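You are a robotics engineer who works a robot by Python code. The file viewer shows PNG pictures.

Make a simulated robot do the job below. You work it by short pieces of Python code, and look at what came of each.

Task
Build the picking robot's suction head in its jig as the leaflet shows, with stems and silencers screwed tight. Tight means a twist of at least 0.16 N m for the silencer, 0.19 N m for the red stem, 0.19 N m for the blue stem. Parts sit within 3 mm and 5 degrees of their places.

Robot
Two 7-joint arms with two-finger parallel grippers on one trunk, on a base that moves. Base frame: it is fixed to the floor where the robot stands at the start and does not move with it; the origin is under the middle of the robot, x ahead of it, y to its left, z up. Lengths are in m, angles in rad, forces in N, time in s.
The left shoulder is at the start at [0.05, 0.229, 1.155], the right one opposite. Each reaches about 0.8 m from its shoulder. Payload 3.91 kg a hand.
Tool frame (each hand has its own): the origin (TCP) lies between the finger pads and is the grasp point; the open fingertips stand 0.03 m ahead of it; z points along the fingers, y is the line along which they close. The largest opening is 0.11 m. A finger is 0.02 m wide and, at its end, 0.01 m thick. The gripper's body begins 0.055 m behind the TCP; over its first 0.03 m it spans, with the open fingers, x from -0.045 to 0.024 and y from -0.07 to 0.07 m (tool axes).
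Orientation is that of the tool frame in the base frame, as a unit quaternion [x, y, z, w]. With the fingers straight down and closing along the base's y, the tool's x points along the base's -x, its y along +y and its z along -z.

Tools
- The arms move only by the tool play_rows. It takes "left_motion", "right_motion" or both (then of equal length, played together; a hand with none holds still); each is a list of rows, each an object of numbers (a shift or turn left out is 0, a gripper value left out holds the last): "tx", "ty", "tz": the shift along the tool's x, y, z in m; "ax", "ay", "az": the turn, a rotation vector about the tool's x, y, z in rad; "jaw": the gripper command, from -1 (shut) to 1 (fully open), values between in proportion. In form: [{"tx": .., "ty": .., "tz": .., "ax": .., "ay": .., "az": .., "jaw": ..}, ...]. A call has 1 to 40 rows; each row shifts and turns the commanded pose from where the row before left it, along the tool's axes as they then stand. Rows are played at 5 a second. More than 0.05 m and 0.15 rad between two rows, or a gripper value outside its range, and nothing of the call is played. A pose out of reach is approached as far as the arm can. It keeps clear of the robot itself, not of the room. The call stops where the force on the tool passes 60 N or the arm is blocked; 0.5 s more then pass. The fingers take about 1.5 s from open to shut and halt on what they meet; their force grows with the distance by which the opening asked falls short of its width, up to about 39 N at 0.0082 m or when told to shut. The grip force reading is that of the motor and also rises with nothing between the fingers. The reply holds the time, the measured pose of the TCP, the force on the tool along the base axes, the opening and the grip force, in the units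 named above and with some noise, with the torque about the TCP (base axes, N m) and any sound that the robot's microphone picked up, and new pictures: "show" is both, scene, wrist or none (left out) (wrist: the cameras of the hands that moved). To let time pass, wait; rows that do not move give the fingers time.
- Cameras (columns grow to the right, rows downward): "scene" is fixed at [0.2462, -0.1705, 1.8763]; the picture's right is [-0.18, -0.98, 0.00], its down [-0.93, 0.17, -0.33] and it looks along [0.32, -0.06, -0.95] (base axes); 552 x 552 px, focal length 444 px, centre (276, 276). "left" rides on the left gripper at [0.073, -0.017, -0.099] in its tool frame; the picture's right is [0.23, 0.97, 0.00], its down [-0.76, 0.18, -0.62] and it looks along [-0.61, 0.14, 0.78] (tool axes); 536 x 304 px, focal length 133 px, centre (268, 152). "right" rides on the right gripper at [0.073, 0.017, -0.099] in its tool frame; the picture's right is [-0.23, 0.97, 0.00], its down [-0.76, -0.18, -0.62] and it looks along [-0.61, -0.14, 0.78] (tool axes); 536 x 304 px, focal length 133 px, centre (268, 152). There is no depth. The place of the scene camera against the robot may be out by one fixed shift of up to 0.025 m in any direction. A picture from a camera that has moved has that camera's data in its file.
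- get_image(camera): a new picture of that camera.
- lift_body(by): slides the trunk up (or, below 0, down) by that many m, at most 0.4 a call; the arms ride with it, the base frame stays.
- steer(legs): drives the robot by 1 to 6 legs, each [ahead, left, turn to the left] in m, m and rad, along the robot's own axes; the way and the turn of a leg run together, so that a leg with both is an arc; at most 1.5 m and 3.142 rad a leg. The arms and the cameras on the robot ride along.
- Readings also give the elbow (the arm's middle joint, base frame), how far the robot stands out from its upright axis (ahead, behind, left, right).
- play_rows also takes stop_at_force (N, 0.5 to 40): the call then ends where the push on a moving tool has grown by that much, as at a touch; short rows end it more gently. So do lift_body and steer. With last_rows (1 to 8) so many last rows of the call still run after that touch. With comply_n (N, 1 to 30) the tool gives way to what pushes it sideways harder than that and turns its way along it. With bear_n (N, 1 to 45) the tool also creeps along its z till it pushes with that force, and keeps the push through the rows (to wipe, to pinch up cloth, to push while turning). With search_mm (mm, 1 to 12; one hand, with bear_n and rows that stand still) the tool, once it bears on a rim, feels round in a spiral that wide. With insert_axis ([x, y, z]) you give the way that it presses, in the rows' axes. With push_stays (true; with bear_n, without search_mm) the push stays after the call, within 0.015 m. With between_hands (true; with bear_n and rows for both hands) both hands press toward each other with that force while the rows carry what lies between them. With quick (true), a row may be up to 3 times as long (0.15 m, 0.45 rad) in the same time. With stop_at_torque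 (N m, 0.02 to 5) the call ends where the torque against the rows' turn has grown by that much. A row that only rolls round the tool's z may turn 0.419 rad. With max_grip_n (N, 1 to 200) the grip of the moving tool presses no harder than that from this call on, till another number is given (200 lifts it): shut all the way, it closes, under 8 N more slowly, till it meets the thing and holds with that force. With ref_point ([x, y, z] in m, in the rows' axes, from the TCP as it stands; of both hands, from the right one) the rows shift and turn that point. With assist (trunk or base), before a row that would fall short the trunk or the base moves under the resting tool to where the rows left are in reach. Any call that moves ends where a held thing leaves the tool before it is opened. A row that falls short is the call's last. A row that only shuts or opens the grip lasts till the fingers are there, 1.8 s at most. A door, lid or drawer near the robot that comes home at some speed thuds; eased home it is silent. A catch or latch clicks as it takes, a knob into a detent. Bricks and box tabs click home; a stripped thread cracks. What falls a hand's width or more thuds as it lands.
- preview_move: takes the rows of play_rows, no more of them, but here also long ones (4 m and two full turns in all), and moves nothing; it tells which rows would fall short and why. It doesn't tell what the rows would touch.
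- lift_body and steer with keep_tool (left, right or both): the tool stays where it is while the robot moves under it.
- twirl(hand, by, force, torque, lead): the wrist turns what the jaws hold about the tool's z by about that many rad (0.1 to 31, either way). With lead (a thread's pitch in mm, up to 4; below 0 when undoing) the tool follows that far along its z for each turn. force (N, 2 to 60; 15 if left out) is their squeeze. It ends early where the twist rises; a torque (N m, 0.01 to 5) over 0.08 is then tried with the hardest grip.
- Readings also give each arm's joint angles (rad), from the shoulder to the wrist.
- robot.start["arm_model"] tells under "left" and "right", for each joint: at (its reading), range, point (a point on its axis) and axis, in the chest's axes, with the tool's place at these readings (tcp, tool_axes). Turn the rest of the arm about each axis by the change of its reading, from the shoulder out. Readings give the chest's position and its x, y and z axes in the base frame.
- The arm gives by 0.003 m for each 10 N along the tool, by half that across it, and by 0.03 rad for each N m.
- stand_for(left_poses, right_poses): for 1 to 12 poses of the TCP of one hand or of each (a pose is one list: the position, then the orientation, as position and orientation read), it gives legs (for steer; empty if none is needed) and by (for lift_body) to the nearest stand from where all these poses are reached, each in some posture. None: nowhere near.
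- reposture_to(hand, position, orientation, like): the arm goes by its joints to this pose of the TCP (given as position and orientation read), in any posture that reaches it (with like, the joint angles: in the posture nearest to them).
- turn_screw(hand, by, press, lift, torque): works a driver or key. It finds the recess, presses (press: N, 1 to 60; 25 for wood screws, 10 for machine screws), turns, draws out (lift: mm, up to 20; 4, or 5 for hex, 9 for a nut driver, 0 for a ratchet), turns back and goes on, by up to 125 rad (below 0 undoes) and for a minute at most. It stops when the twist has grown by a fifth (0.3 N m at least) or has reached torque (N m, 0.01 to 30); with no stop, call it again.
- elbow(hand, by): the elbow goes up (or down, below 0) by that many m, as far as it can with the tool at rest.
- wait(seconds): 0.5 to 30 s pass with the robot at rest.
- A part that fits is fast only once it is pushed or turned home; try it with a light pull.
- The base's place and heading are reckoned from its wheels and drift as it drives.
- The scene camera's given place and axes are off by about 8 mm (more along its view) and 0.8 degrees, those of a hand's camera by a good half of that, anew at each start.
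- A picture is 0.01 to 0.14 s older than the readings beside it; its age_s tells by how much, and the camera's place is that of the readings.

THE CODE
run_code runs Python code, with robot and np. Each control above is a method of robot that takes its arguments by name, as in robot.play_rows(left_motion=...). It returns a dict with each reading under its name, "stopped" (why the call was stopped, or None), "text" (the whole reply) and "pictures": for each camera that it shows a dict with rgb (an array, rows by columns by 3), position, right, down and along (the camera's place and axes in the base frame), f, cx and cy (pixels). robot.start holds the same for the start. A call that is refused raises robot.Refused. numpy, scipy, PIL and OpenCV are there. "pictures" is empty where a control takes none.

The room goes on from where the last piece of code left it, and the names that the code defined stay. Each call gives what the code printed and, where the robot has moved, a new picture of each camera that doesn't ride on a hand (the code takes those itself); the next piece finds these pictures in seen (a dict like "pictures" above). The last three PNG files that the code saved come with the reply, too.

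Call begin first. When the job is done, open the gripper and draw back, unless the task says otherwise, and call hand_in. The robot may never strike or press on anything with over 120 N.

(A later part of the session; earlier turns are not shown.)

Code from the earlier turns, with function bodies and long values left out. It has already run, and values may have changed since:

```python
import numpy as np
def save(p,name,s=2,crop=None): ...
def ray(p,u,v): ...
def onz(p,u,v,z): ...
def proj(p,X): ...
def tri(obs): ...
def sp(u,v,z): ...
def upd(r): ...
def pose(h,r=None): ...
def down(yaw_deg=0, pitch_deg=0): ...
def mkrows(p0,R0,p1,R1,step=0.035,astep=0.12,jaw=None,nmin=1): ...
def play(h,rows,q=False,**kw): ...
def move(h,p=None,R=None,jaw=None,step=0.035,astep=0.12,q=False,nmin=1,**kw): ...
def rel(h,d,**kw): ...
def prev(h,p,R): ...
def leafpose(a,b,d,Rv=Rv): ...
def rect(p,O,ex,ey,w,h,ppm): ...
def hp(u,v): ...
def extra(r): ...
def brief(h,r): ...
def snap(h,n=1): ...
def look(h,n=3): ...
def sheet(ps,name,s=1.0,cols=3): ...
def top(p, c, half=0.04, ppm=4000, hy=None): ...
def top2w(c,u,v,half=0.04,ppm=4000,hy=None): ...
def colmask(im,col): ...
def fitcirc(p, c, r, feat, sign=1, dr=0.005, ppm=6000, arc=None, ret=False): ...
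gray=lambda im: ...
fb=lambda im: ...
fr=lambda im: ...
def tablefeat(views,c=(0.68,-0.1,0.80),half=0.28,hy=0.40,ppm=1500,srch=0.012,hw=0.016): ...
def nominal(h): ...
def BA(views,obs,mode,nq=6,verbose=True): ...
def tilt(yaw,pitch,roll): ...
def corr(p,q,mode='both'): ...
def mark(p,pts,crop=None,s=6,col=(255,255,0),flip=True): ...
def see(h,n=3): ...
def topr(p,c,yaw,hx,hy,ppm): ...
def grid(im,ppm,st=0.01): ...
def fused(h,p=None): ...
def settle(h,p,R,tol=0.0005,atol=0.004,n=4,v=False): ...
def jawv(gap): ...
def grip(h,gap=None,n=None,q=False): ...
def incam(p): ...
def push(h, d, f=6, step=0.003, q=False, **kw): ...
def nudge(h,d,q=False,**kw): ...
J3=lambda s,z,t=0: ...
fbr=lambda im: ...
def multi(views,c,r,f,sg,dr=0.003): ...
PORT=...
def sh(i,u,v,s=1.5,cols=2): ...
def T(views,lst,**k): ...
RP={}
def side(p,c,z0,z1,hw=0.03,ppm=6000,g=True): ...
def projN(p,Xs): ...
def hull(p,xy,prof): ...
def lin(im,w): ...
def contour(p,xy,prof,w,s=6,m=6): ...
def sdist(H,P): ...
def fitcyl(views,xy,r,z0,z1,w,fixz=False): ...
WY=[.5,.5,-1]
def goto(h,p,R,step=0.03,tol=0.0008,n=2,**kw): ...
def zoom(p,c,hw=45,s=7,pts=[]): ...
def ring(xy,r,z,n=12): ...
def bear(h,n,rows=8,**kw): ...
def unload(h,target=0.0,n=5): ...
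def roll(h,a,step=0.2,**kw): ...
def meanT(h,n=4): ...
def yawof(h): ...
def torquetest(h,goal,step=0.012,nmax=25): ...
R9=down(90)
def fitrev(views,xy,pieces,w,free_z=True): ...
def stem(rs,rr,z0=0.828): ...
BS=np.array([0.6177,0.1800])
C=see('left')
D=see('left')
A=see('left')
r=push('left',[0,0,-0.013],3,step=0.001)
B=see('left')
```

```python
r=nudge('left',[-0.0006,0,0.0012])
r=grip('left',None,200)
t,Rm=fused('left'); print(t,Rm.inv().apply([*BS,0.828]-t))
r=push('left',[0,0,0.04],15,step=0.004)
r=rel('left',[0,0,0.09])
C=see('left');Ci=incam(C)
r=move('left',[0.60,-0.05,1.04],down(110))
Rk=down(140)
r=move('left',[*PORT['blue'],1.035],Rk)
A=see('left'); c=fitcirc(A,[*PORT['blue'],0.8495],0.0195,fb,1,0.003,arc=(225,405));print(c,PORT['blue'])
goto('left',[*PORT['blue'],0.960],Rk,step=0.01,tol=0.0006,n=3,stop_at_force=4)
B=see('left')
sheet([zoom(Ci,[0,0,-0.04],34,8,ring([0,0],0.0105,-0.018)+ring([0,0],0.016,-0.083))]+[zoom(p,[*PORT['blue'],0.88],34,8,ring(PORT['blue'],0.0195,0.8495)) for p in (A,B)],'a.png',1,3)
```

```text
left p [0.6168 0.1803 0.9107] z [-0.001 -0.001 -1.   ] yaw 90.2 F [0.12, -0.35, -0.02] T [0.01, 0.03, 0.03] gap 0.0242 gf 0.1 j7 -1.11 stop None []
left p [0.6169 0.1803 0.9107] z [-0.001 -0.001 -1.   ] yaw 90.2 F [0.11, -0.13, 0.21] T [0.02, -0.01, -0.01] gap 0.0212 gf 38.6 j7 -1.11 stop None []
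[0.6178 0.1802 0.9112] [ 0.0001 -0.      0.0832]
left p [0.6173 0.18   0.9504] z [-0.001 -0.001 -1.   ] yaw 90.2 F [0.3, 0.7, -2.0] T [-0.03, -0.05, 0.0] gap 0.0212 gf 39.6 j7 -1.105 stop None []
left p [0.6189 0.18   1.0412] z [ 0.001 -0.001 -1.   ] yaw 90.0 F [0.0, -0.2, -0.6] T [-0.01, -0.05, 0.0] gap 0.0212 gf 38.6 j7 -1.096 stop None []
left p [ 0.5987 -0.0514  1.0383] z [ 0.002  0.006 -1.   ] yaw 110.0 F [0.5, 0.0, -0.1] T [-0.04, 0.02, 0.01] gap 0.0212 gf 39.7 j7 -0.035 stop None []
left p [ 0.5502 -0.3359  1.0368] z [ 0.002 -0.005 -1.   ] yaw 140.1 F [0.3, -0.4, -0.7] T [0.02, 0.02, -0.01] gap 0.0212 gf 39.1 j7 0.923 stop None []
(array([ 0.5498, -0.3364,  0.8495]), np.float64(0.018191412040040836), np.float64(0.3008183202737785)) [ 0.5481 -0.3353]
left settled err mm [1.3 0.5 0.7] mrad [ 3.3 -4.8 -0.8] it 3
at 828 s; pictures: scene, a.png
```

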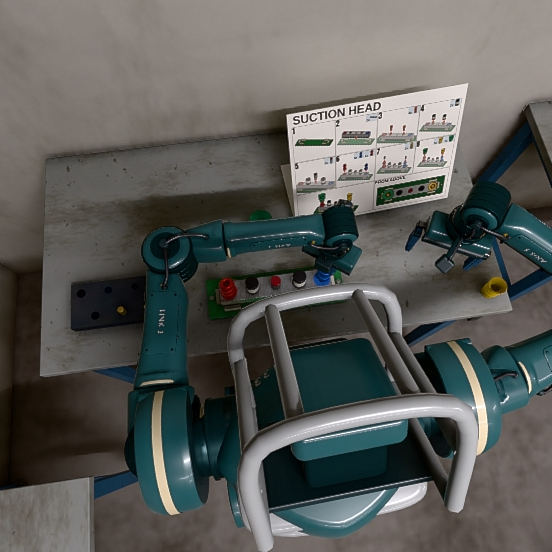

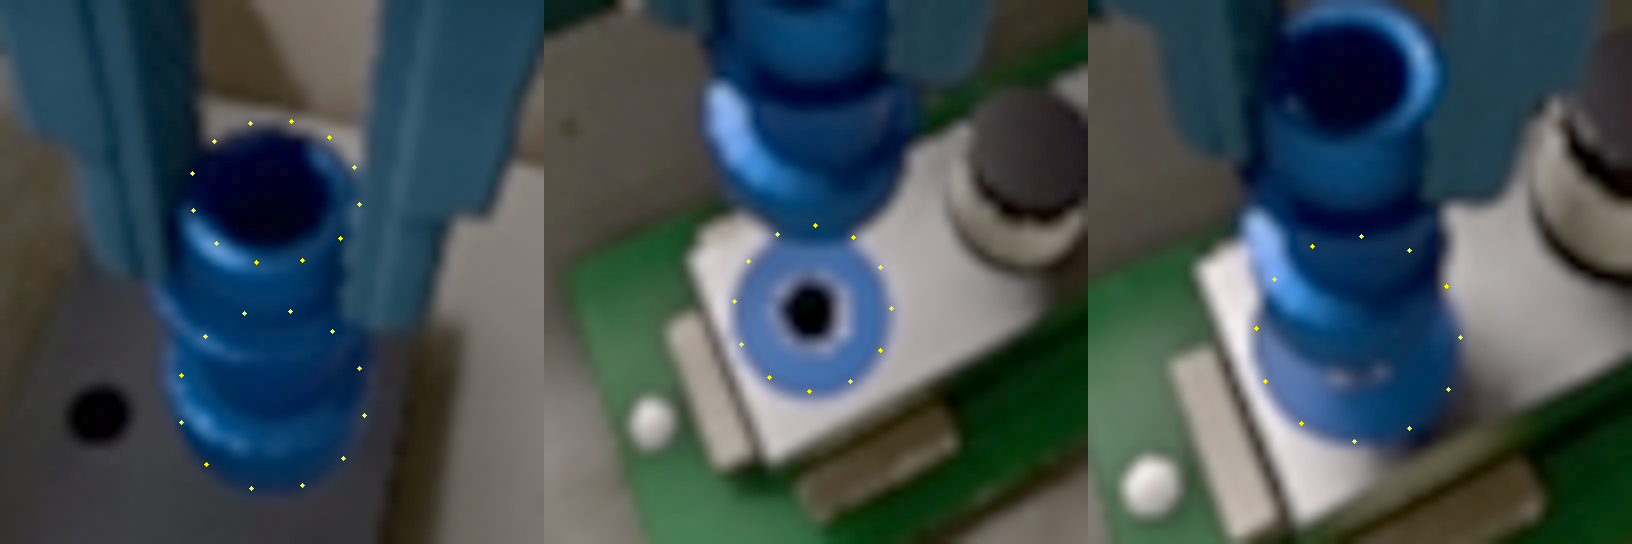

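```python
t,Rm=fused('left');tip=t+Rm.apply([0,0,0.09]);print(tip)
d=np.array([0.5485,-0.3357])-tip[:2]
r=push('left',[*d,-0.010],4,step=0.002)
r=push('left',[0,0,-0.018],4,step=0.002)
t,Rm=fused('left');print(t,'tip',t+Rm.apply([0,0,0.09]))
r=bear('left',8,3,search_mm=2.5)
t,Rm=fused('left');print(t,'tip',t+Rm.apply([0,0,0.09]))
```

```text
[ 0.547  -0.3361  0.8692]
left p [ 0.5481 -0.3355  0.949 ] z [ 0.001 -0.004 -1.   ] yaw 140.0 F [-0.4, 0.1, 0.1] T [0.0, -0.01, 0.02] gap 0.0212 gf 38.3 j7 0.925 stop None []
left p [ 0.5485 -0.334   0.9371] z [ 0.001 -0.004 -1.   ] yaw 140.0 F [-0.7, -0.2, 0.1] T [0.01, 0.02, -0.03] gap 0.0212 gf 39.0 j7 0.925 stop stopped in row 9 (left hand): the force on the tool changed by as much as was asked; the commanded pose now lies on the row's line, as far along as the tool got ["stopped in row 9 (left hand): the force on the tool changed by as much as was asked; the commanded pose now lies on the row's line, as far along as the tool got"]
[ 0.5485 -0.3342  0.9366] tip [ 0.5485 -0.3346  0.8466]
left p [ 0.5472 -0.3347  0.9372] z [ 0.009 -0.01  -1.   ] yaw 140.0 F [-0.56, -1.05, 7.14] T [-0.14, 0.04, -0.02] gap 0.0212 gf 39.0 j7 0.932 stop stopped in row 3 (left hand): it sank and bears again, or is held from two sides; the commanded pose is now the measured one ['the left tool went since the first touch: [-0.0008, 0.0007, -0.0002]', 'stopped in row 3 (left hand): it sank and bears again, or is held from two sides; the commanded pose is now the measured one']
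[ 0.547  -0.3346  0.9375] tip [ 0.5479 -0.3356  0.8475]
at 838 s; pictures: scene
```

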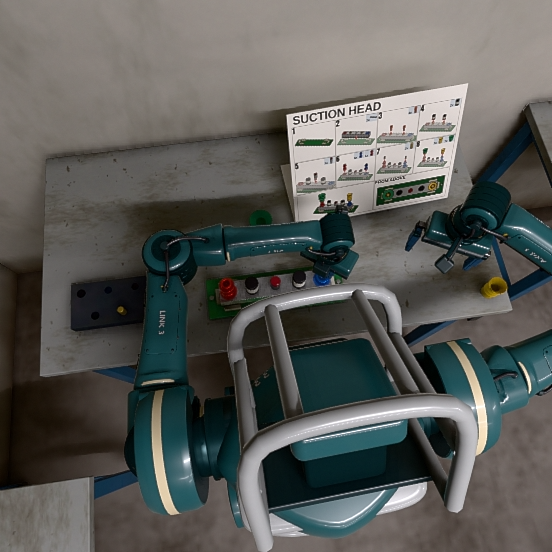

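```python
for i in range(3):
    r=play('left',[dict(az=0.15) for k in range(8)],bear_n=5,stop_at_torque=0.15)
    if r['stopped']: break
r=nudge('left',[0,0,0.002]); r=nudge('left',[0,0,0.0015])
```

```text
left p [ 0.5474 -0.3335  0.9367] z [ 0.005 -0.011 -1.   ] yaw 71.2 F [2.9, -0.8, 5.0] T [0.03, -0.03, 0.05] gap 0.0212 gf 39.2 j7 -0.271 stop None []
left p [ 0.5488 -0.3351  0.9354] z [ 0.01  -0.012 -1.   ] yaw 2.8 F [5.2, -3.2, 5.0] T [0.1, 0.04, 0.07] gap 0.0212 gf 39.1 j7 -1.461 stop None []
left p [ 0.5483 -0.336   0.9352] z [ 0.007 -0.014 -1.   ] yaw -66.2 F [2.3, -2.2, 5.2] T [-0.18, 0.13, 0.04] gap 0.0212 gf 39.0 j7 -2.667 stop None []
left p [ 0.5483 -0.3359  0.9352] z [ 0.006 -0.016 -1.   ] yaw -66.3 F [2.11, -3.42, 1.83] T [-0.04, 0.02, 0.03] gap 0.0212 gf 39.2 j7 -2.667 stop None []
left p [ 0.5483 -0.3359  0.9352] z [ 0.006 -0.016 -1.   ] yaw -66.3 F [1.76, -4.72, -2.41] T [-0.07, -0.01, 0.02] gap 0.0212 gf 38.8 j7 -2.665 stop None []
at 846 s; pictures: scene
```

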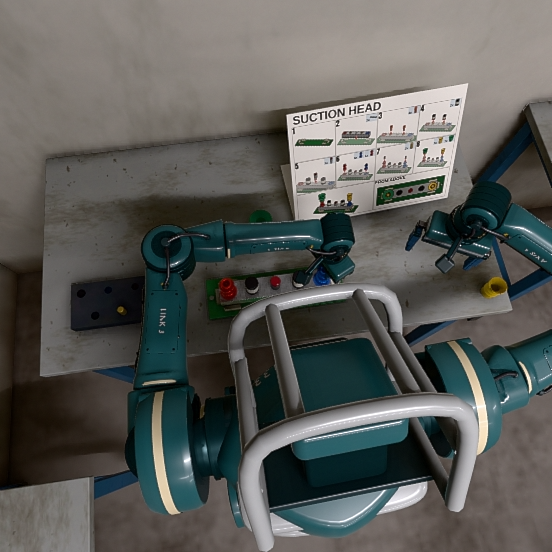

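```python
r=nudge('left',[0,0,-0.0007])
r=grip('left',0.034)
r=move('left',[*PORT['blue'],0.938],down(20)); r=move('left',[*PORT['blue'],0.938],down(110))
settle('left',[0.5483,-0.3353,0.9362],down(110),tol=0.0006,atol=0.006,n=3)
r=upd(robot.twirl(hand='left',by=27.0,force=20,torque=0.26,lead=2.0)); brief('left',r)
D=see('left')
sheet([zoom(incam(p),[0,0,-0.04],38,8,ring([0,0],0.0105,-0.018)+ring([0,0],0.016,-0.083)) for p in (C,D)],'a.png',1,2)
```

```text
left p [ 0.5483 -0.3358  0.9352] z [ 0.006 -0.016 -1.   ] yaw -66.3 F [1.97, -4.2, -2.58] T [-0.02, 0.02, 0.06] gap 0.0212 gf 39.1 j7 -2.665 stop None []
left p [ 0.5484 -0.336   0.9351] z [ 0.006 -0.016 -1.   ] yaw -66.3 F [0.08, -0.4, 0.37] T [0.03, -0.01, -0.01] gap 0.0344 gf 0.0 j7 -2.667 stop None []
left p [ 0.5485 -0.3335  0.939 ] z [ 0.003  0.009 -1.   ] yaw 20.0 F [0.1, 0.1, -0.5] T [-0.01, 0.02, 0.02] gap 0.0344 gf 0.1 j7 -1.162 stop None []
left p [ 0.5474 -0.3351  0.9367] z [ 0.004 -0.005 -1.   ] yaw 110.4 F [0.5, 0.7, 0.6] T [0.02, 0.04, 0.01] gap 0.0344 gf 0.0 j7 0.412 stop None []
left settled err mm [-0.3 -0.1  0.8] mrad [-2.2  1.1 -3.6] it 3
left p [ 0.548  -0.3346  0.9313] z [-0.001 -0.009 -1.   ] yaw -60.4 F [-0.03, 0.08, 0.19] T [-0.02, 0.02, 0.02] gap 0.0339 gf 0.1 j7 -2.571 stop None ['fingers rolled: 21.817', 'strokes: 8']
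at 923 s; pictures: scene, a.png
```

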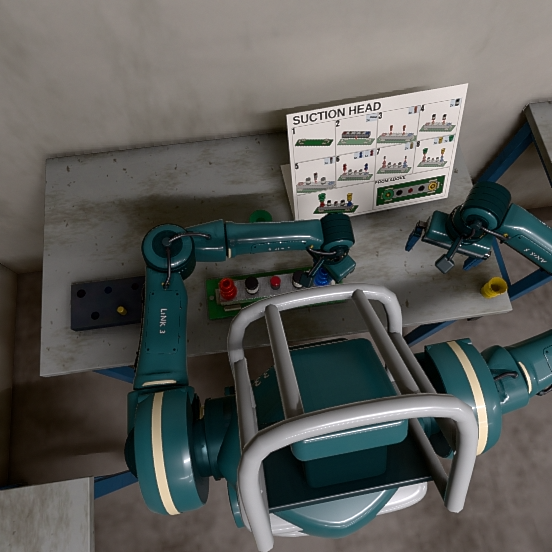

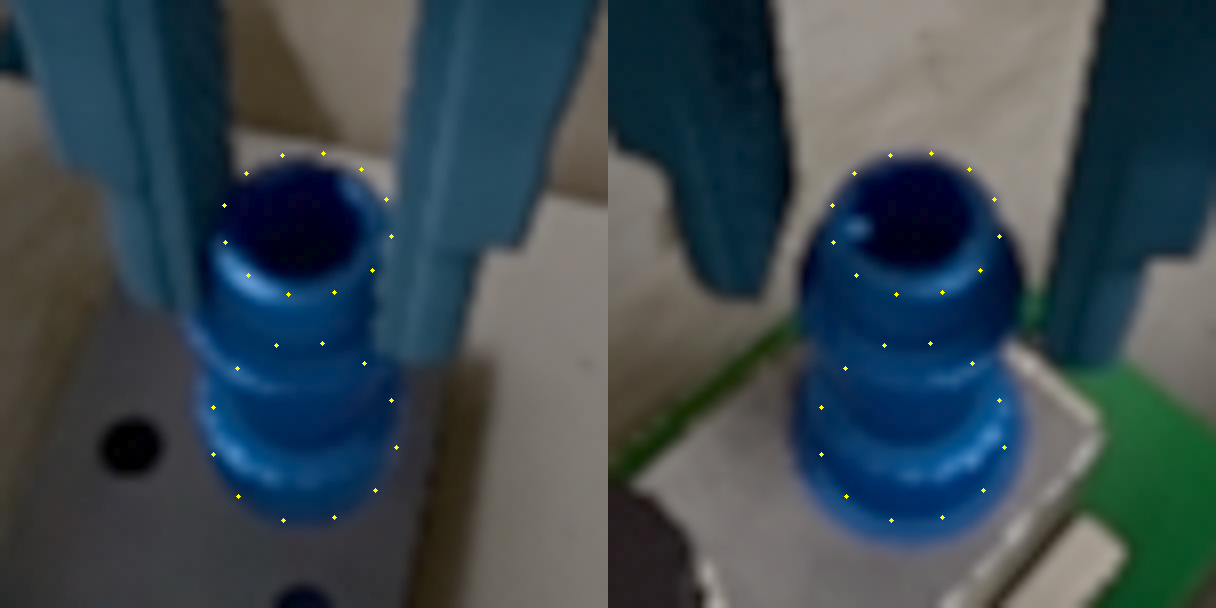

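```python
r=move('left',[0.5483,-0.3353,0.9335],down(30))
settle('left',[0.5483,-0.3353,0.9333],down(60),tol=0.0006,atol=0.006,n=3)
r=upd(robot.twirl(hand='left',by=4.0,force=20,torque=0.26,lead=1.0)); brief('left',r)
```

```text
left p [ 0.5479 -0.3359  0.9327] z [-0.001 -0.002 -1.   ] yaw 30.1 F [-0.3, -0.6, 0.2] T [0.02, 0.06, 0.03] gap 0.0339 gf 0.1 j7 -0.993 stop None []
left settled err mm [ 0.6 -0.4 -0.5] mrad [ 0.  -3.6 -3.2] it 3
left p [ 0.5479 -0.335   0.9337] z [ 0.002 -0.004 -1.   ] yaw 100.1 F [-0.23, -0.05, -0.08] T [0.0, 0.0, 0.0] gap 0.0356 gf 0.1 j7 0.23 stop the twist at the wrist rose to the torque asked for ['fingers rolled: 2.443', 'strokes: 4', 'stopped: the twist at the wrist rose to the torque asked for']
at 952 s; pictures: scene
```

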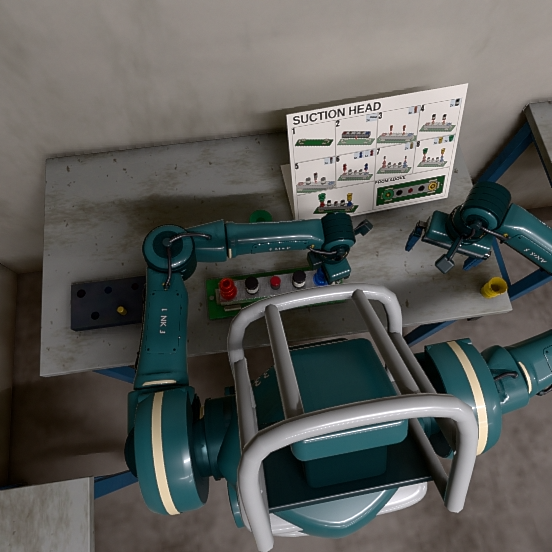

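```python
torquetest('left',0.225,step=0.007,nmax=12)
r=grip('left',0.038)
r=rel('left',[0,0,0.05],step=0.015)
r=grip('left',0.11)
HV=[]
for x,y,z,yw,pt in [(0.55,-0.29,0.98,90,0),(0.58,-0.32,0.98,0,0),(0.53,-0.22,0.98,0,35),(0.59,-0.10,0.98,0,0),(0.555,-0.07,0.98,90,0),(0.53,-0.10,0.98,170,0),(0.53,-0.32,0.98,170,0)]:
    r=move('left',[x,y,z],down(yw,pt),q=True); HV.append(see('left'))
    if extra(r): brief('left',r)
ZS=0.9145
for i in (0,1,6): print('blue',fitcirc(HV[i],[*PORT['blue'],ZS],0.008,lambda im:im[...,2]/50.,-1,0.002))
for i in (3,4,5): print('red',fitcirc(HV[i],[*PORT['red'],ZS],0.008,lambda im:im[...,0]/50.,-1,0.002))
sheet([side(HV[2],PORT[n],0.83,0.93,0.03,5500) for n in ('red','b1','mid','b2','blue')],'a.png',1,5)
sheet([grid(top(HV[i],[*PORT[n],ZS],0.025,8000),8000,0.005) for i,n in [(0,'blue'),(1,'blue'),(6,'blue'),(3,'red'),(4,'red'),(5,'red')]],'b.png',1,3)
```

```text
left p [ 0.5479 -0.335   0.9337] z [ 0.002 -0.004 -1.   ] yaw 100.1 F [-0.03, -0.06, 0.06] T [0.02, 0.03, -0.01] gap 0.0217 gf 39.4 j7 0.23 stop None []
t0 0.0 [(0.007, -0.0, -0.007), (0.014, 0.002, 0.247)]
held 0.2475
left p [ 0.5479 -0.335   0.9337] z [ 0.002 -0.004 -1.   ] yaw 100.0 F [-0.08, -0.34, 0.32] T [-0.01, 0.01, 0.22] gap 0.0217 gf 38.9 j7 0.229 stop None []
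left p [ 0.5479 -0.3351  0.9337] z [ 0.002 -0.001 -1.   ] yaw 99.5 F [-0.16, 0.09, 0.12] T [0.0, 0.02, -0.01] gap 0.0377 gf 0.1 j7 0.22 stop None []
left p [ 0.5464 -0.3357  0.9844] z [ 0.002 -0.001 -1.   ] yaw 99.5 F [0.9, 0.4, -0.1] T [0.02, 0.03, -0.04] gap 0.0377 gf 0.1 j7 0.225 stop None []
left p [ 0.5465 -0.3357  0.9844] z [ 0.002 -0.001 -1.   ] yaw 99.5 F [0.0, 0.15, -0.1] T [-0.02, -0.03, 0.01] gap 0.1102 gf 0.1 j7 0.223 stop None []
blue (array([ 0.5473, -0.3353,  0.9145]), np.float64(0.008167164539259312), np.float64(0.08660685168074192))
blue (array([ 0.5467, -0.3352,  0.9145]), np.float64(0.007928620285560573), np.float64(0.17692763749555912))
blue (array([ 0.5481, -0.3363,  0.9145]), np.float64(0.007904312294835151), np.float64(0.15778370623527438))
red (array([ 0.5565, -0.1091,  0.9145]), np.float64(0.007805100333047916), np.float64(0.15236226409851145))
red (array([ 0.5563, -0.1105,  0.9145]), np.float64(0.007855395000917607), np.float64(0.16759758740041214))
red (array([ 0.5561, -0.1104,  0.9145]), np.float64(0.008276792829736366), np.float64(0.15759428794164598))
at 982 s; pictures: scene, a.png, b.png
```

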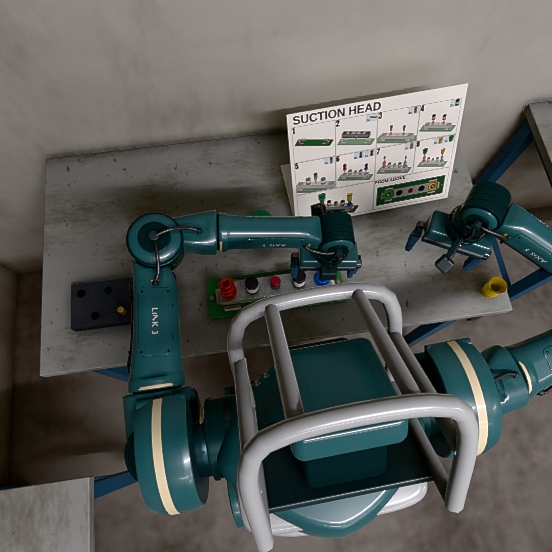

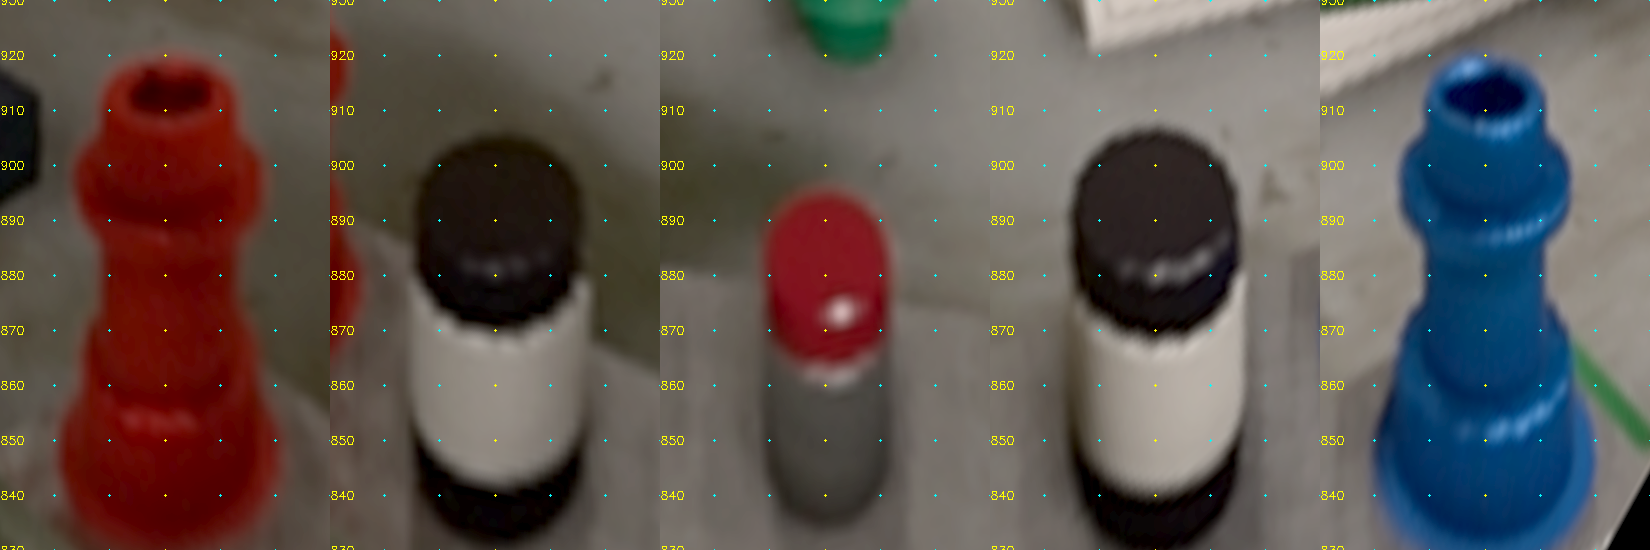

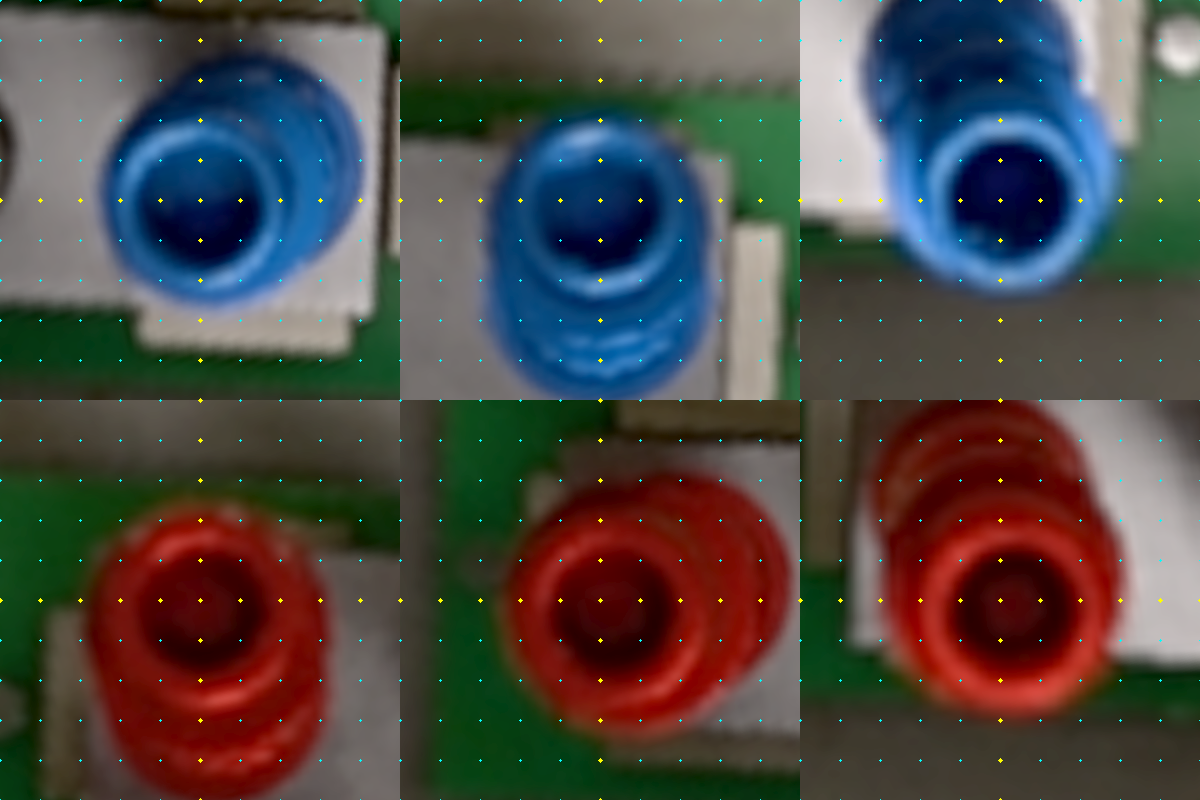

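```python
PORT['red']=np.array([0.5563,-0.1098]);PORT['blue']=np.array([0.5474,-0.3354])
r=move('left',[0.56,-0.10,1.0],down(90))
def pickfilter(nm):
    xy=RP[nm][:2]
    r=move('left',[*xy,0.99],R9,jaw=jawv(0.032))
    goto('left',[*xy,0.90],R9,step=0.02,n=1)
    A=see('left');c=fitcyl([A],xy,0.0074,0.831,0.8525,WY,True);print(c)
    xy=(xy+c[0][:2])/2
    goto('left',[*xy,0.8725],R9,step=0.006,stop_at_force=3,tol=0.0006,n=3)
    r=grip('left',None,25)
    t,Rm=fused('left'); offs=Rm.inv().apply([*xy,0.828]-t); print(t,offs)
    B=see('left')
    r=push('left',[0,0,0.036],15,step=0.004)
    r=rel('left',[0,0,0.09])
    C=see('left')
    sheet([zoom(incam(p),[0,0,-0.035],28,9,ring([0,0],0.007,-0.020)+ring([0,0],0.007,-0.056)) for p in (B,C)],'a.png',1,2)
    return offs,C
offs,C=pickfilter('f1')
```

```text
left p [ 0.5588 -0.0952  1.0012] z [ 0.001 -0.004 -1.   ] yaw 90.5 F [0.0, -0.2, 0.6] T [0.02, -0.04, -0.01] gap 0.1102 gf 0.1 j7 -0.188 stop None []
left p [0.5543 0.0845 0.9896] z [ 0.006 -0.    -1.   ] yaw 89.9 F [0.0, -0.3, 0.7] T [0.02, -0.04, 0.02] gap 0.0319 gf 0.0 j7 -0.712 stop None []
left settled err mm [ 0.9  0.6 -0.2] mrad [ 0.9  2.4 -2.7] it 1
(array([0.5547, 0.0848, 0.0075, 0.831 , 0.8525]), 0.21)
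left settled err mm [0.5 0.6 0.2] mrad [-1.4 -3.2 -4. ] it 3
left p [0.5532 0.0838 0.8731] z [ 0.004  0.004 -1.   ] yaw 89.7 F [0.18, 0.02, -0.24] T [0.0, 0.0, 0.0] gap 0.0139 gf 23.7 j7 -0.696 stop None []
[0.5532 0.084  0.8721] [-0.0012 -0.0011  0.0441]
left p [0.5525 0.0852 0.9089] z [ 0.004  0.004 -1.   ] yaw 89.7 F [-0.7, 0.3, 0.2] T [0.02, -0.01, -0.03] gap 0.0139 gf 23.8 j7 -0.71 stop None []
left p [0.555  0.0866 0.9999] z [ 0.004  0.004 -1.   ] yaw 89.7 F [-0.5, 0.1, 0.5] T [-0.01, -0.01, 0.0] gap 0.0139 gf 22.9 j7 -0.723 stop None []
at 999 s; pictures: scene, a.png
```

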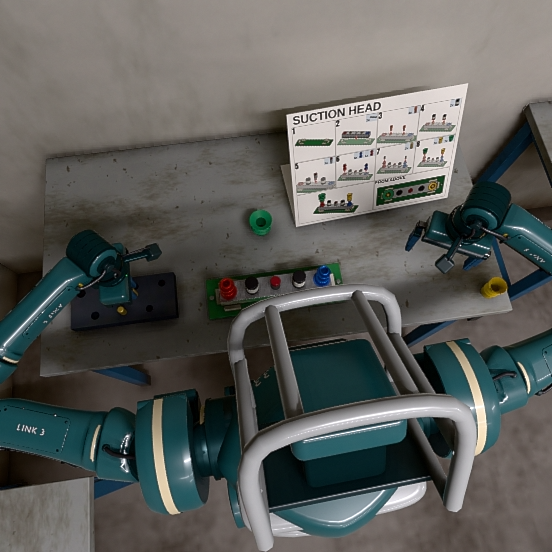

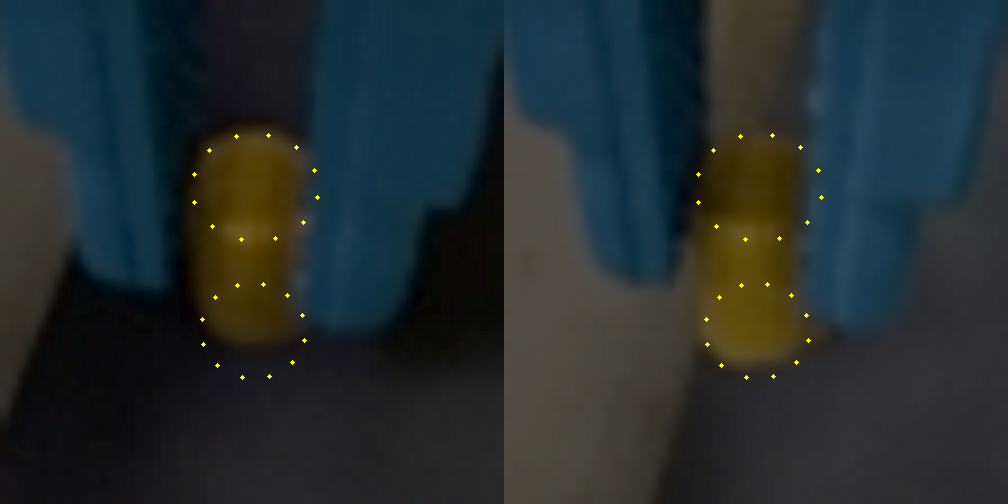

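```python
def overstem(nm,fwd):
    tg=PORT[nm]+R9.apply([-fwd,0,0])[:2]*-1
    r=move('left',[*tg,1.005],R9)
    goto('left',[*tg,0.975],R9,step=0.01,tol=0.0005,n=3,stop_at_force=3)
    t,Rm=fused('left');tip=t+Rm.apply([-fwd,0,0.053]);print('tip err',(tip[:2]-PORT[nm])*1000)
    return see('left'),PORT[nm]-tip[:2]
A,d=overstem('red',0.0009)
r=push('left',[*(d*0.5),-0.034],4,step=0.002)
B=see('left');print(fused('left')[0])
sheet([zoom(p,[*PORT['red'],0.92],30,9,ring(PORT['red'],0.008,0.9135)) for p in (A,B)],'a.png',1,2)
```

```text
left p [ 0.5545 -0.112   1.0048] z [ 0.001 -0.004 -1.   ] yaw 90.3 F [-0.2, 0.4, 0.1] T [0.0, 0.0, 0.0] gap 0.0139 gf 23.3 j7 -0.145 stop None []
left settled err mm [-0.4  0.6  0.9] mrad [ 1.9 -4.3  5.6] it 3
tip err [ 0.3407 -0.8594]
left p [ 0.5564 -0.11    0.9489] z [-0.001 -0.001 -1.   ] yaw 90.3 F [1.1, 0.6, 0.9] T [0.02, -0.02, -0.01] gap 0.0139 gf 23.3 j7 -0.145 stop stopped in row 15 (left hand): the force on the tool changed by as much as was asked; the commanded pose now lies on the row's line, as far along as the tool got ["stopped in row 15 (left hand): the force on the tool changed by as much as was asked; the commanded pose now lies on the row's line, as far along as the tool got"]
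[ 0.5565 -0.1098  0.9492]
at 1008 s; pictures: scene, a.png
```

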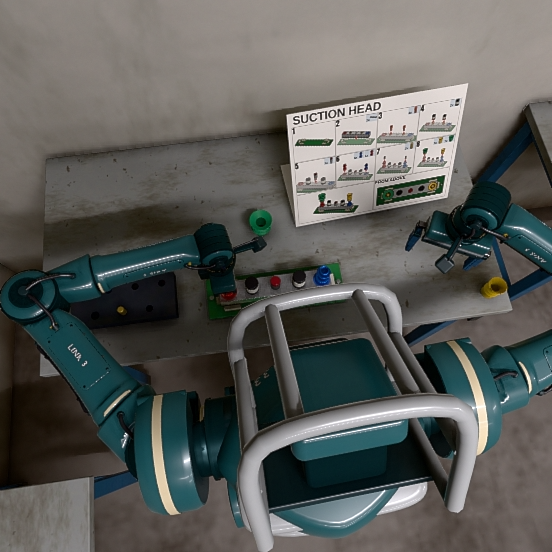

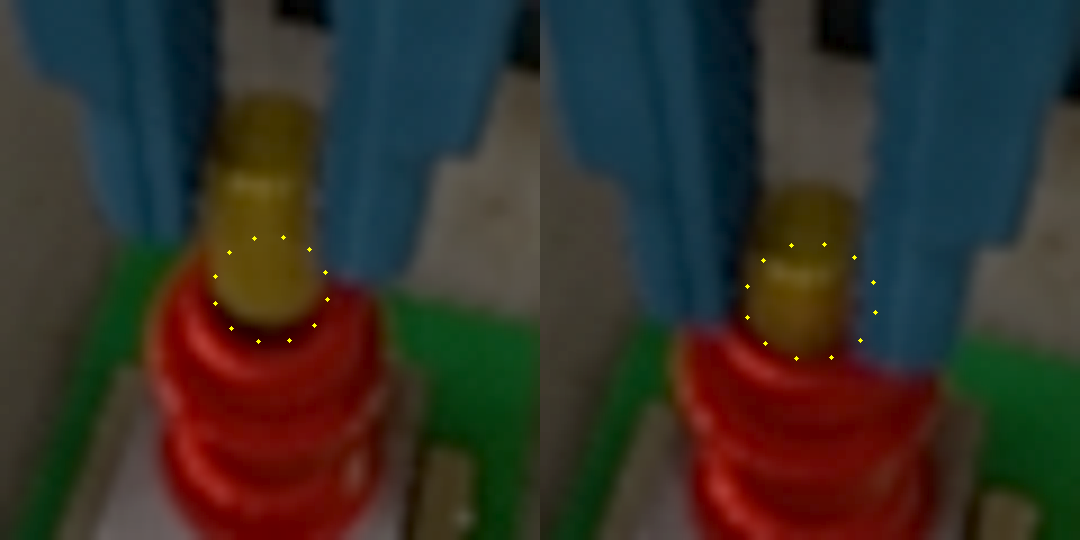

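```python
r=bear('left',8); r=bear('left',15,10)
B2=see('left')
sheet([zoom(incam(p),[0,0,-0.035],28,9,ring([0,0],0.007,-0.020)) for p in (B,B2)],'a.png',1,2)
```

```text
left p [ 0.5564 -0.1101  0.9487] z [-0.001 -0.001 -1.   ] yaw 90.3 F [-0.63, 0.68, 7.35] T [0.08, -0.03, 0.02] gap 0.0139 gf 23.4 j7 -0.145 stop None []
left p [ 0.5559 -0.1104  0.9474] z [ 0.001 -0.007 -1.   ] yaw 90.3 F [-1.01, 1.34, 13.75] T [0.07, 0.02, 0.0] gap 0.0139 gf 23.5 j7 -0.143 stop None []
at 1013 s; pictures: scene, a.png
```

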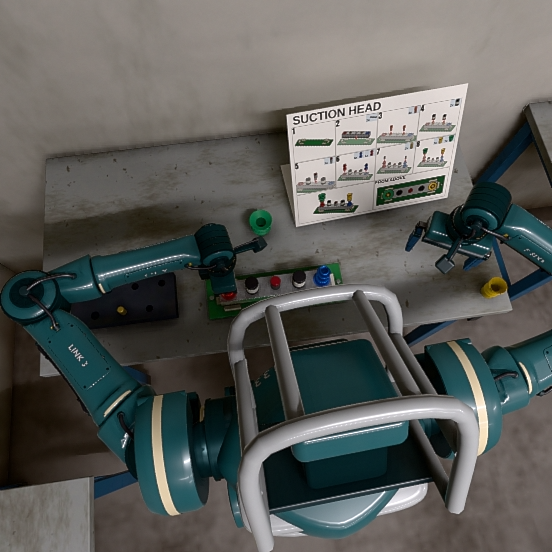

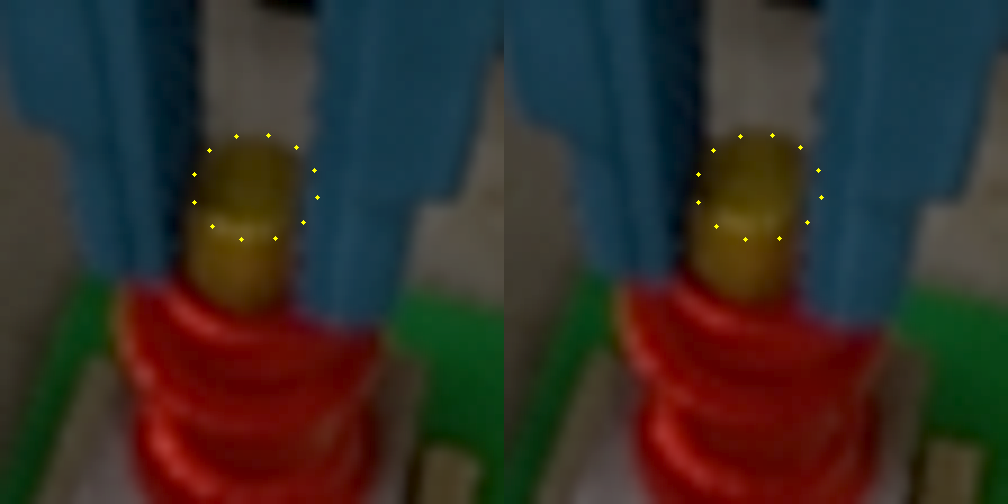

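```python
r=grip('left',None,200)
r=bear('left',22,12)
B3=see('left')
sheet([zoom(incam(p),[0,0,-0.035],28,9,ring([0,0],0.007,-0.020)) for p in (B,B2,B3)],'a.png',1,3)
```

```text
left p [ 0.556  -0.1105  0.9473] z [-0.001 -0.001 -1.   ] yaw 90.4 F [0.33, 1.25, 13.98] T [0.04, -0.03, -0.02] gap 0.0133 gf 39.3 j7 -0.145 stop None []
left p [ 0.5572 -0.1111  0.9458] z [ 0.001 -0.004 -1.   ] yaw 90.4 F [-0.53, 1.66, 20.78] T [0.12, 0.04, 0.03] gap 0.0133 gf 39.1 j7 -0.145 stop None []
at 1017 s; pictures: scene, a.png
```

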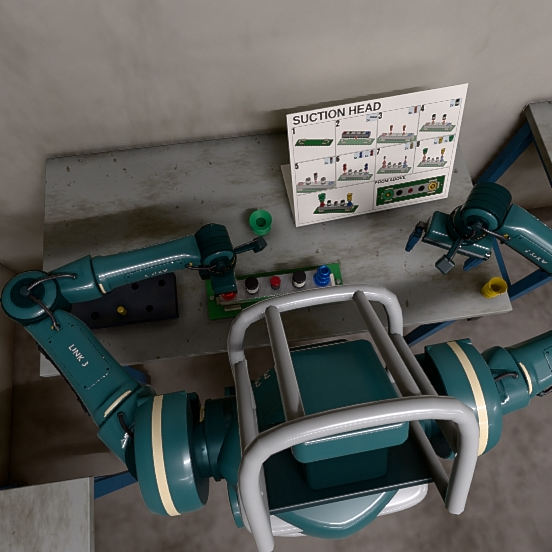

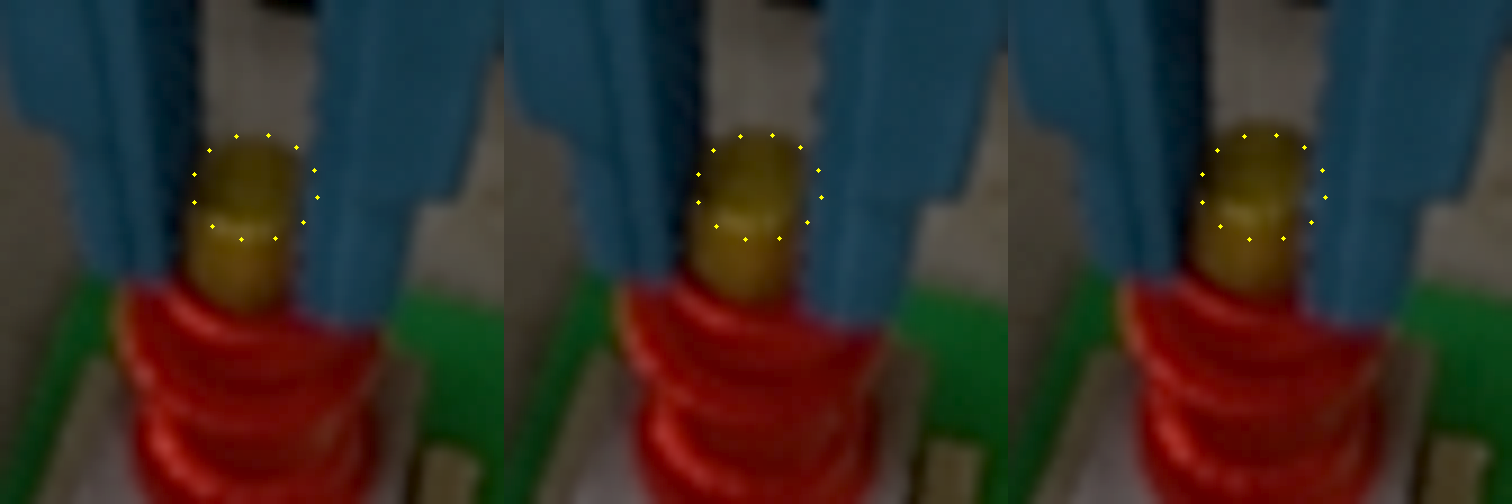

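```python
unload('left',0)
for i in range(3): r=nudge('left',[0,0,0.0015])
```

```text
left p [ 0.557  -0.1109  0.9459] z [-0.008 -0.    -1.   ] yaw 90.4 F [0.09, 0.14, 0.35] T [-0.03, -0.04, 0.04] gap 0.0133 gf 39.1 j7 -0.147 stop None []
left p [ 0.5566 -0.1113  0.9468] z [-0.008 -0.003 -1.   ] yaw 90.4 F [0.42, 0.21, -0.52] T [0.03, -0.04, -0.02] gap 0.0133 gf 38.9 j7 -0.147 stop None []
left p [ 0.5564 -0.1107  0.9488] z [-0.004 -0.004 -1.   ] yaw 90.5 F [2.08, -0.32, -0.63] T [-0.01, -0.12, 0.0] gap 0.0133 gf 39.3 j7 -0.143 stop None []
left p [ 0.5571 -0.111   0.9502] z [-0.004 -0.004 -1.   ] yaw 90.5 F [2.91, -0.93, -1.27] T [-0.01, -0.14, -0.03] gap 0.0133 gf 38.4 j7 -0.143 stop None []
at 1025 s; pictures: scene
```

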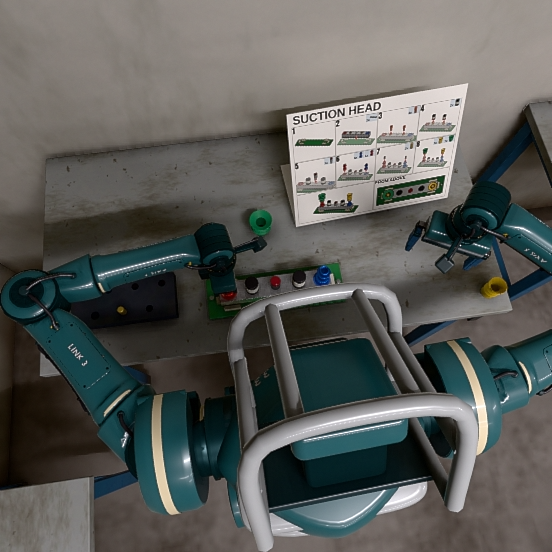

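```python
r=push('left',[0,0,-0.008],3,step=0.001)
r=grip('left',0.032)
r=rel('left',[0,0,0.06],step=0.015)
offs,C=pickfilter('f2')
```

```text
left p [ 0.5564 -0.1099  0.9464] z [-0.004 -0.004 -1.   ] yaw 90.5 F [3.6, 0.0, 0.6] T [-0.01, -0.15, -0.01] gap 0.0133 gf 38.9 j7 -0.143 stop stopped in row 8 (left hand): the force on the tool changed by as much as was asked; the commanded pose now lies on the row's line, as far along as the tool got ["stopped in row 8 (left hand): the force on the tool changed by as much as was asked; the commanded pose now lies on the row's line, as far along as the tool got"]
left p [ 0.5547 -0.1096  0.9456] z [-0.004 -0.004 -1.   ] yaw 90.5 F [0.31, -0.29, -0.02] T [-0.02, 0.02, 0.0] gap 0.0324 gf 0.1 j7 -0.141 stop None []
left p [ 0.5556 -0.1101  1.0064] z [-0.003 -0.006 -1.   ] yaw 90.3 F [-0.8, 0.3, 0.5] T [0.02, 0.03, 0.02] gap 0.0324 gf 0.0 j7 -0.155 stop None []
left p [0.5568 0.1475 0.9887] z [-0.003  0.    -1.   ] yaw 90.0 F [0.3, 0.0, 1.0] T [-0.02, 0.02, -0.01] gap 0.0324 gf 0.1 j7 -0.937 stop None []
left settled err mm [-2.3 -0.5 -0.2] mrad [ 1.3  2.8 -1.7] it 1
(array([0.5568, 0.1463, 0.0073, 0.831 , 0.8525]), 0.27)
left settled err mm [ 0.3 -0.5 -0.6] mrad [ 2.4  3.  -2.6] it 3
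left p [0.5586 0.1464 0.8731] z [-0.003  0.003 -1.   ] yaw 89.8 F [0.3, -0.1, 0.02] T [-0.03, -0.04, -0.01] gap 0.0138 gf 23.0 j7 -0.918 stop None []
[0.5579 0.1468 0.8723] [0.     0.001  0.0443]
left p [0.5559 0.1468 0.9105] z [-0.003  0.003 -1.   ] yaw 89.8 F [-0.6, 0.6, 0.4] T [-0.01, -0.04, 0.01] gap 0.0138 gf 22.8 j7 -0.923 stop None []
left p [0.5547 0.1472 0.9991] z [-0.003  0.003 -1.   ] yaw 90.0 F [-0.2, 0.2, -0.5] T [0.0, 0.0, 0.03] gap 0.0138 gf 22.6 j7 -0.93 stop None []
at 1043 s; pictures: scene, a.png
```

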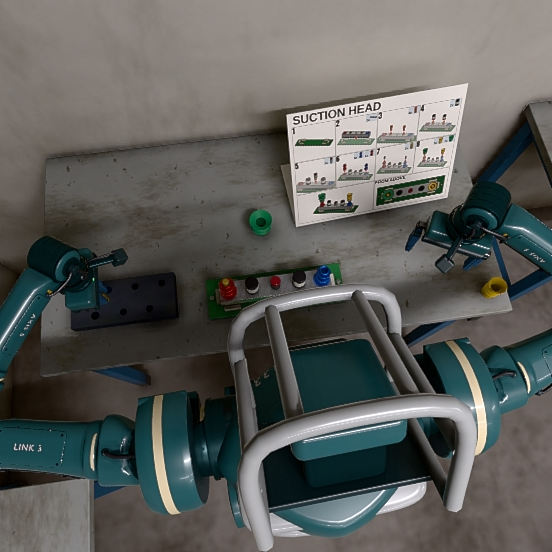

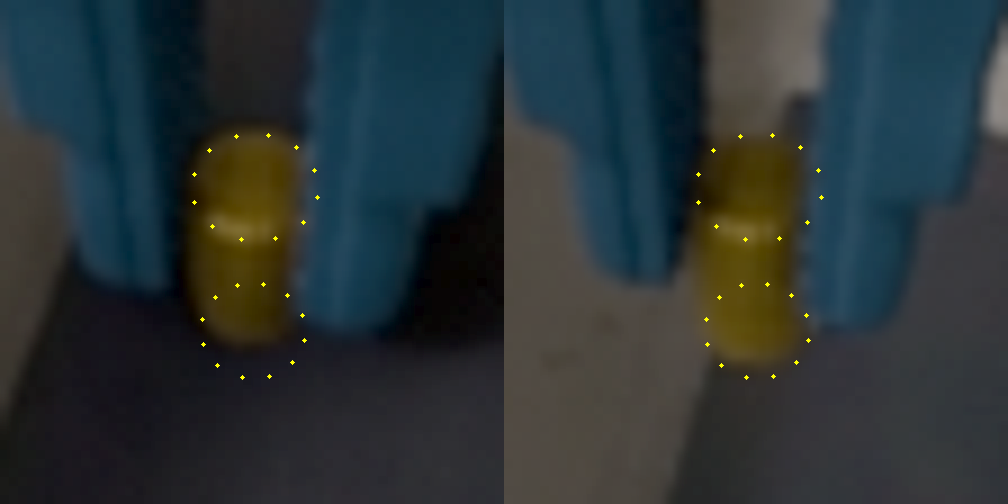

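```python
r=rel('left',[0,0,0.02])
r=move('left',[*PORT['blue'],1.02],R9)
A,d=overstem('blue',0.0006)
r=push('left',[*(d*0.5),-0.034],4,step=0.002)
B=see('left');print(fused('left')[0])
sheet([zoom(p,[*PORT['blue'],0.92],30,9,ring(PORT['blue'],0.008,0.9135)) for p in (A,B)],'a.png',1,2)
```

```text
left p [0.5561 0.1482 1.0195] z [-0.003  0.003 -1.   ] yaw 90.0 F [-0.2, -0.4, -0.1] T [-0.01, -0.02, -0.02] gap 0.0138 gf 22.8 j7 -0.93 stop None []
left p [ 0.5458 -0.3335  1.0222] z [ 0.003 -0.003 -1.   ] yaw 89.8 F [0.3, -0.1, -0.2] T [-0.02, 0.0, 0.0] gap 0.0138 gf 22.6 j7 0.051 stop None []
left p [ 0.5492 -0.3364  1.0047] z [ 0.004 -0.004 -1.   ] yaw 89.8 F [0.6, 0.4, 0.7] T [-0.02, 0.0, 0.02] gap 0.0138 gf 22.8 j7 0.047 stop None []
left settled err mm [ 0.3 -0.2  0.2] mrad [-6.3 -4.9 -3.8] it 2
tip err [ 0.0011 -0.0735]
left p [ 0.5477 -0.3363  0.962 ] z [ 0.004 -0.001 -1.   ] yaw 89.8 F [0.3, 0.4, -0.3] T [0.06, 0.03, 0.06] gap 0.0138 gf 23.0 j7 0.054 stop stopped in row 8 (left hand): the force on the tool changed by as much as was asked; the commanded pose now lies on the row's line, as far along as the tool got ["stopped in row 8 (left hand): the force on the tool changed by as much as was asked; the commanded pose now lies on the row's line, as far along as the tool got"]
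[ 0.5477 -0.336   0.9634]
at 1053 s; pictures: scene, a.png
```

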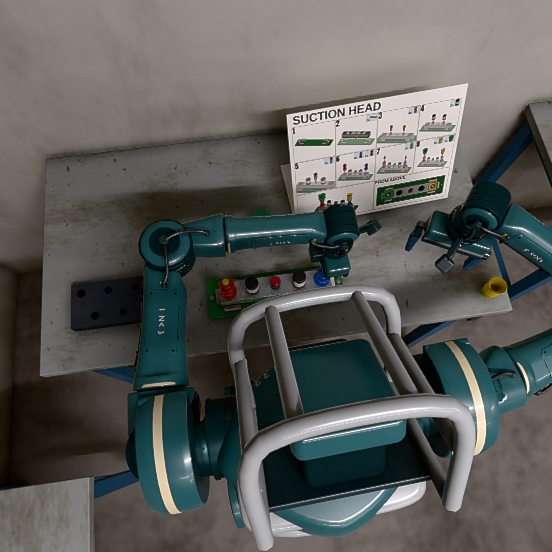

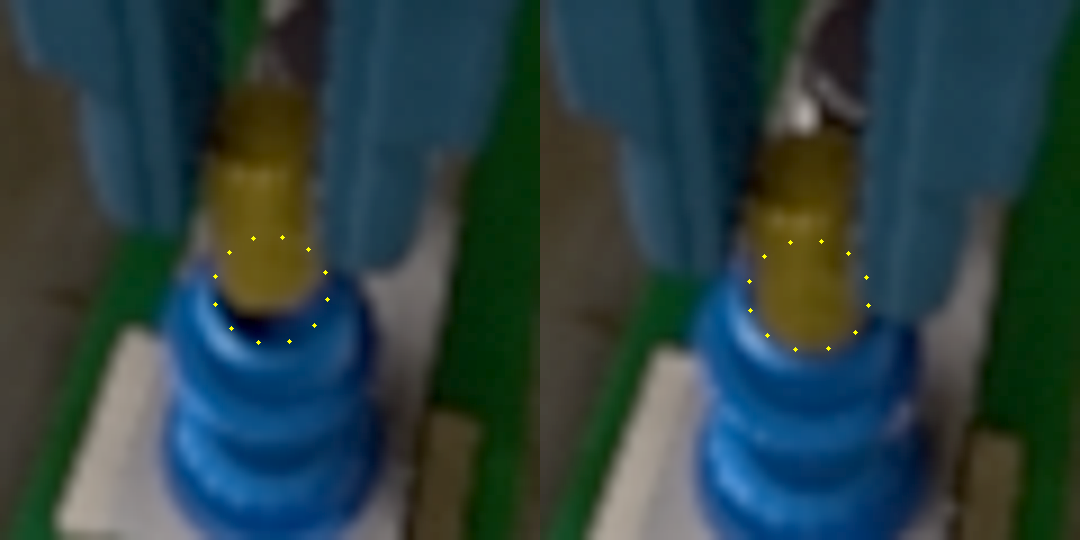

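```python
r=bear('left',6,3,search_mm=2.5)
B=see('left');print(fused('left')[0])
sheet([zoom(p,[*PORT['blue'],0.92],30,9,ring(PORT['blue'],0.008,0.9135)) for p in (B,)],'a.png',1,1)
```

```text
left p [ 0.547  -0.3339  0.948 ] z [ 0.011 -0.017 -1.   ] yaw 90.2 F [0.14, 0.46, 4.61] T [0.0, -0.02, -0.03] gap 0.0138 gf 22.7 j7 0.07 stop stopped in row 3 (left hand): it sank and bears again, or is held from two sides; the commanded pose is now the measured one ['the left tool went since the first touch: [-0.001, 0.0013, -0.0001]', 'stopped in row 3 (left hand): it sank and bears again, or is held from two sides; the commanded pose is now the measured one']
[ 0.5477 -0.3342  0.9475]
at 1062 s; pictures: scene, a.png
```

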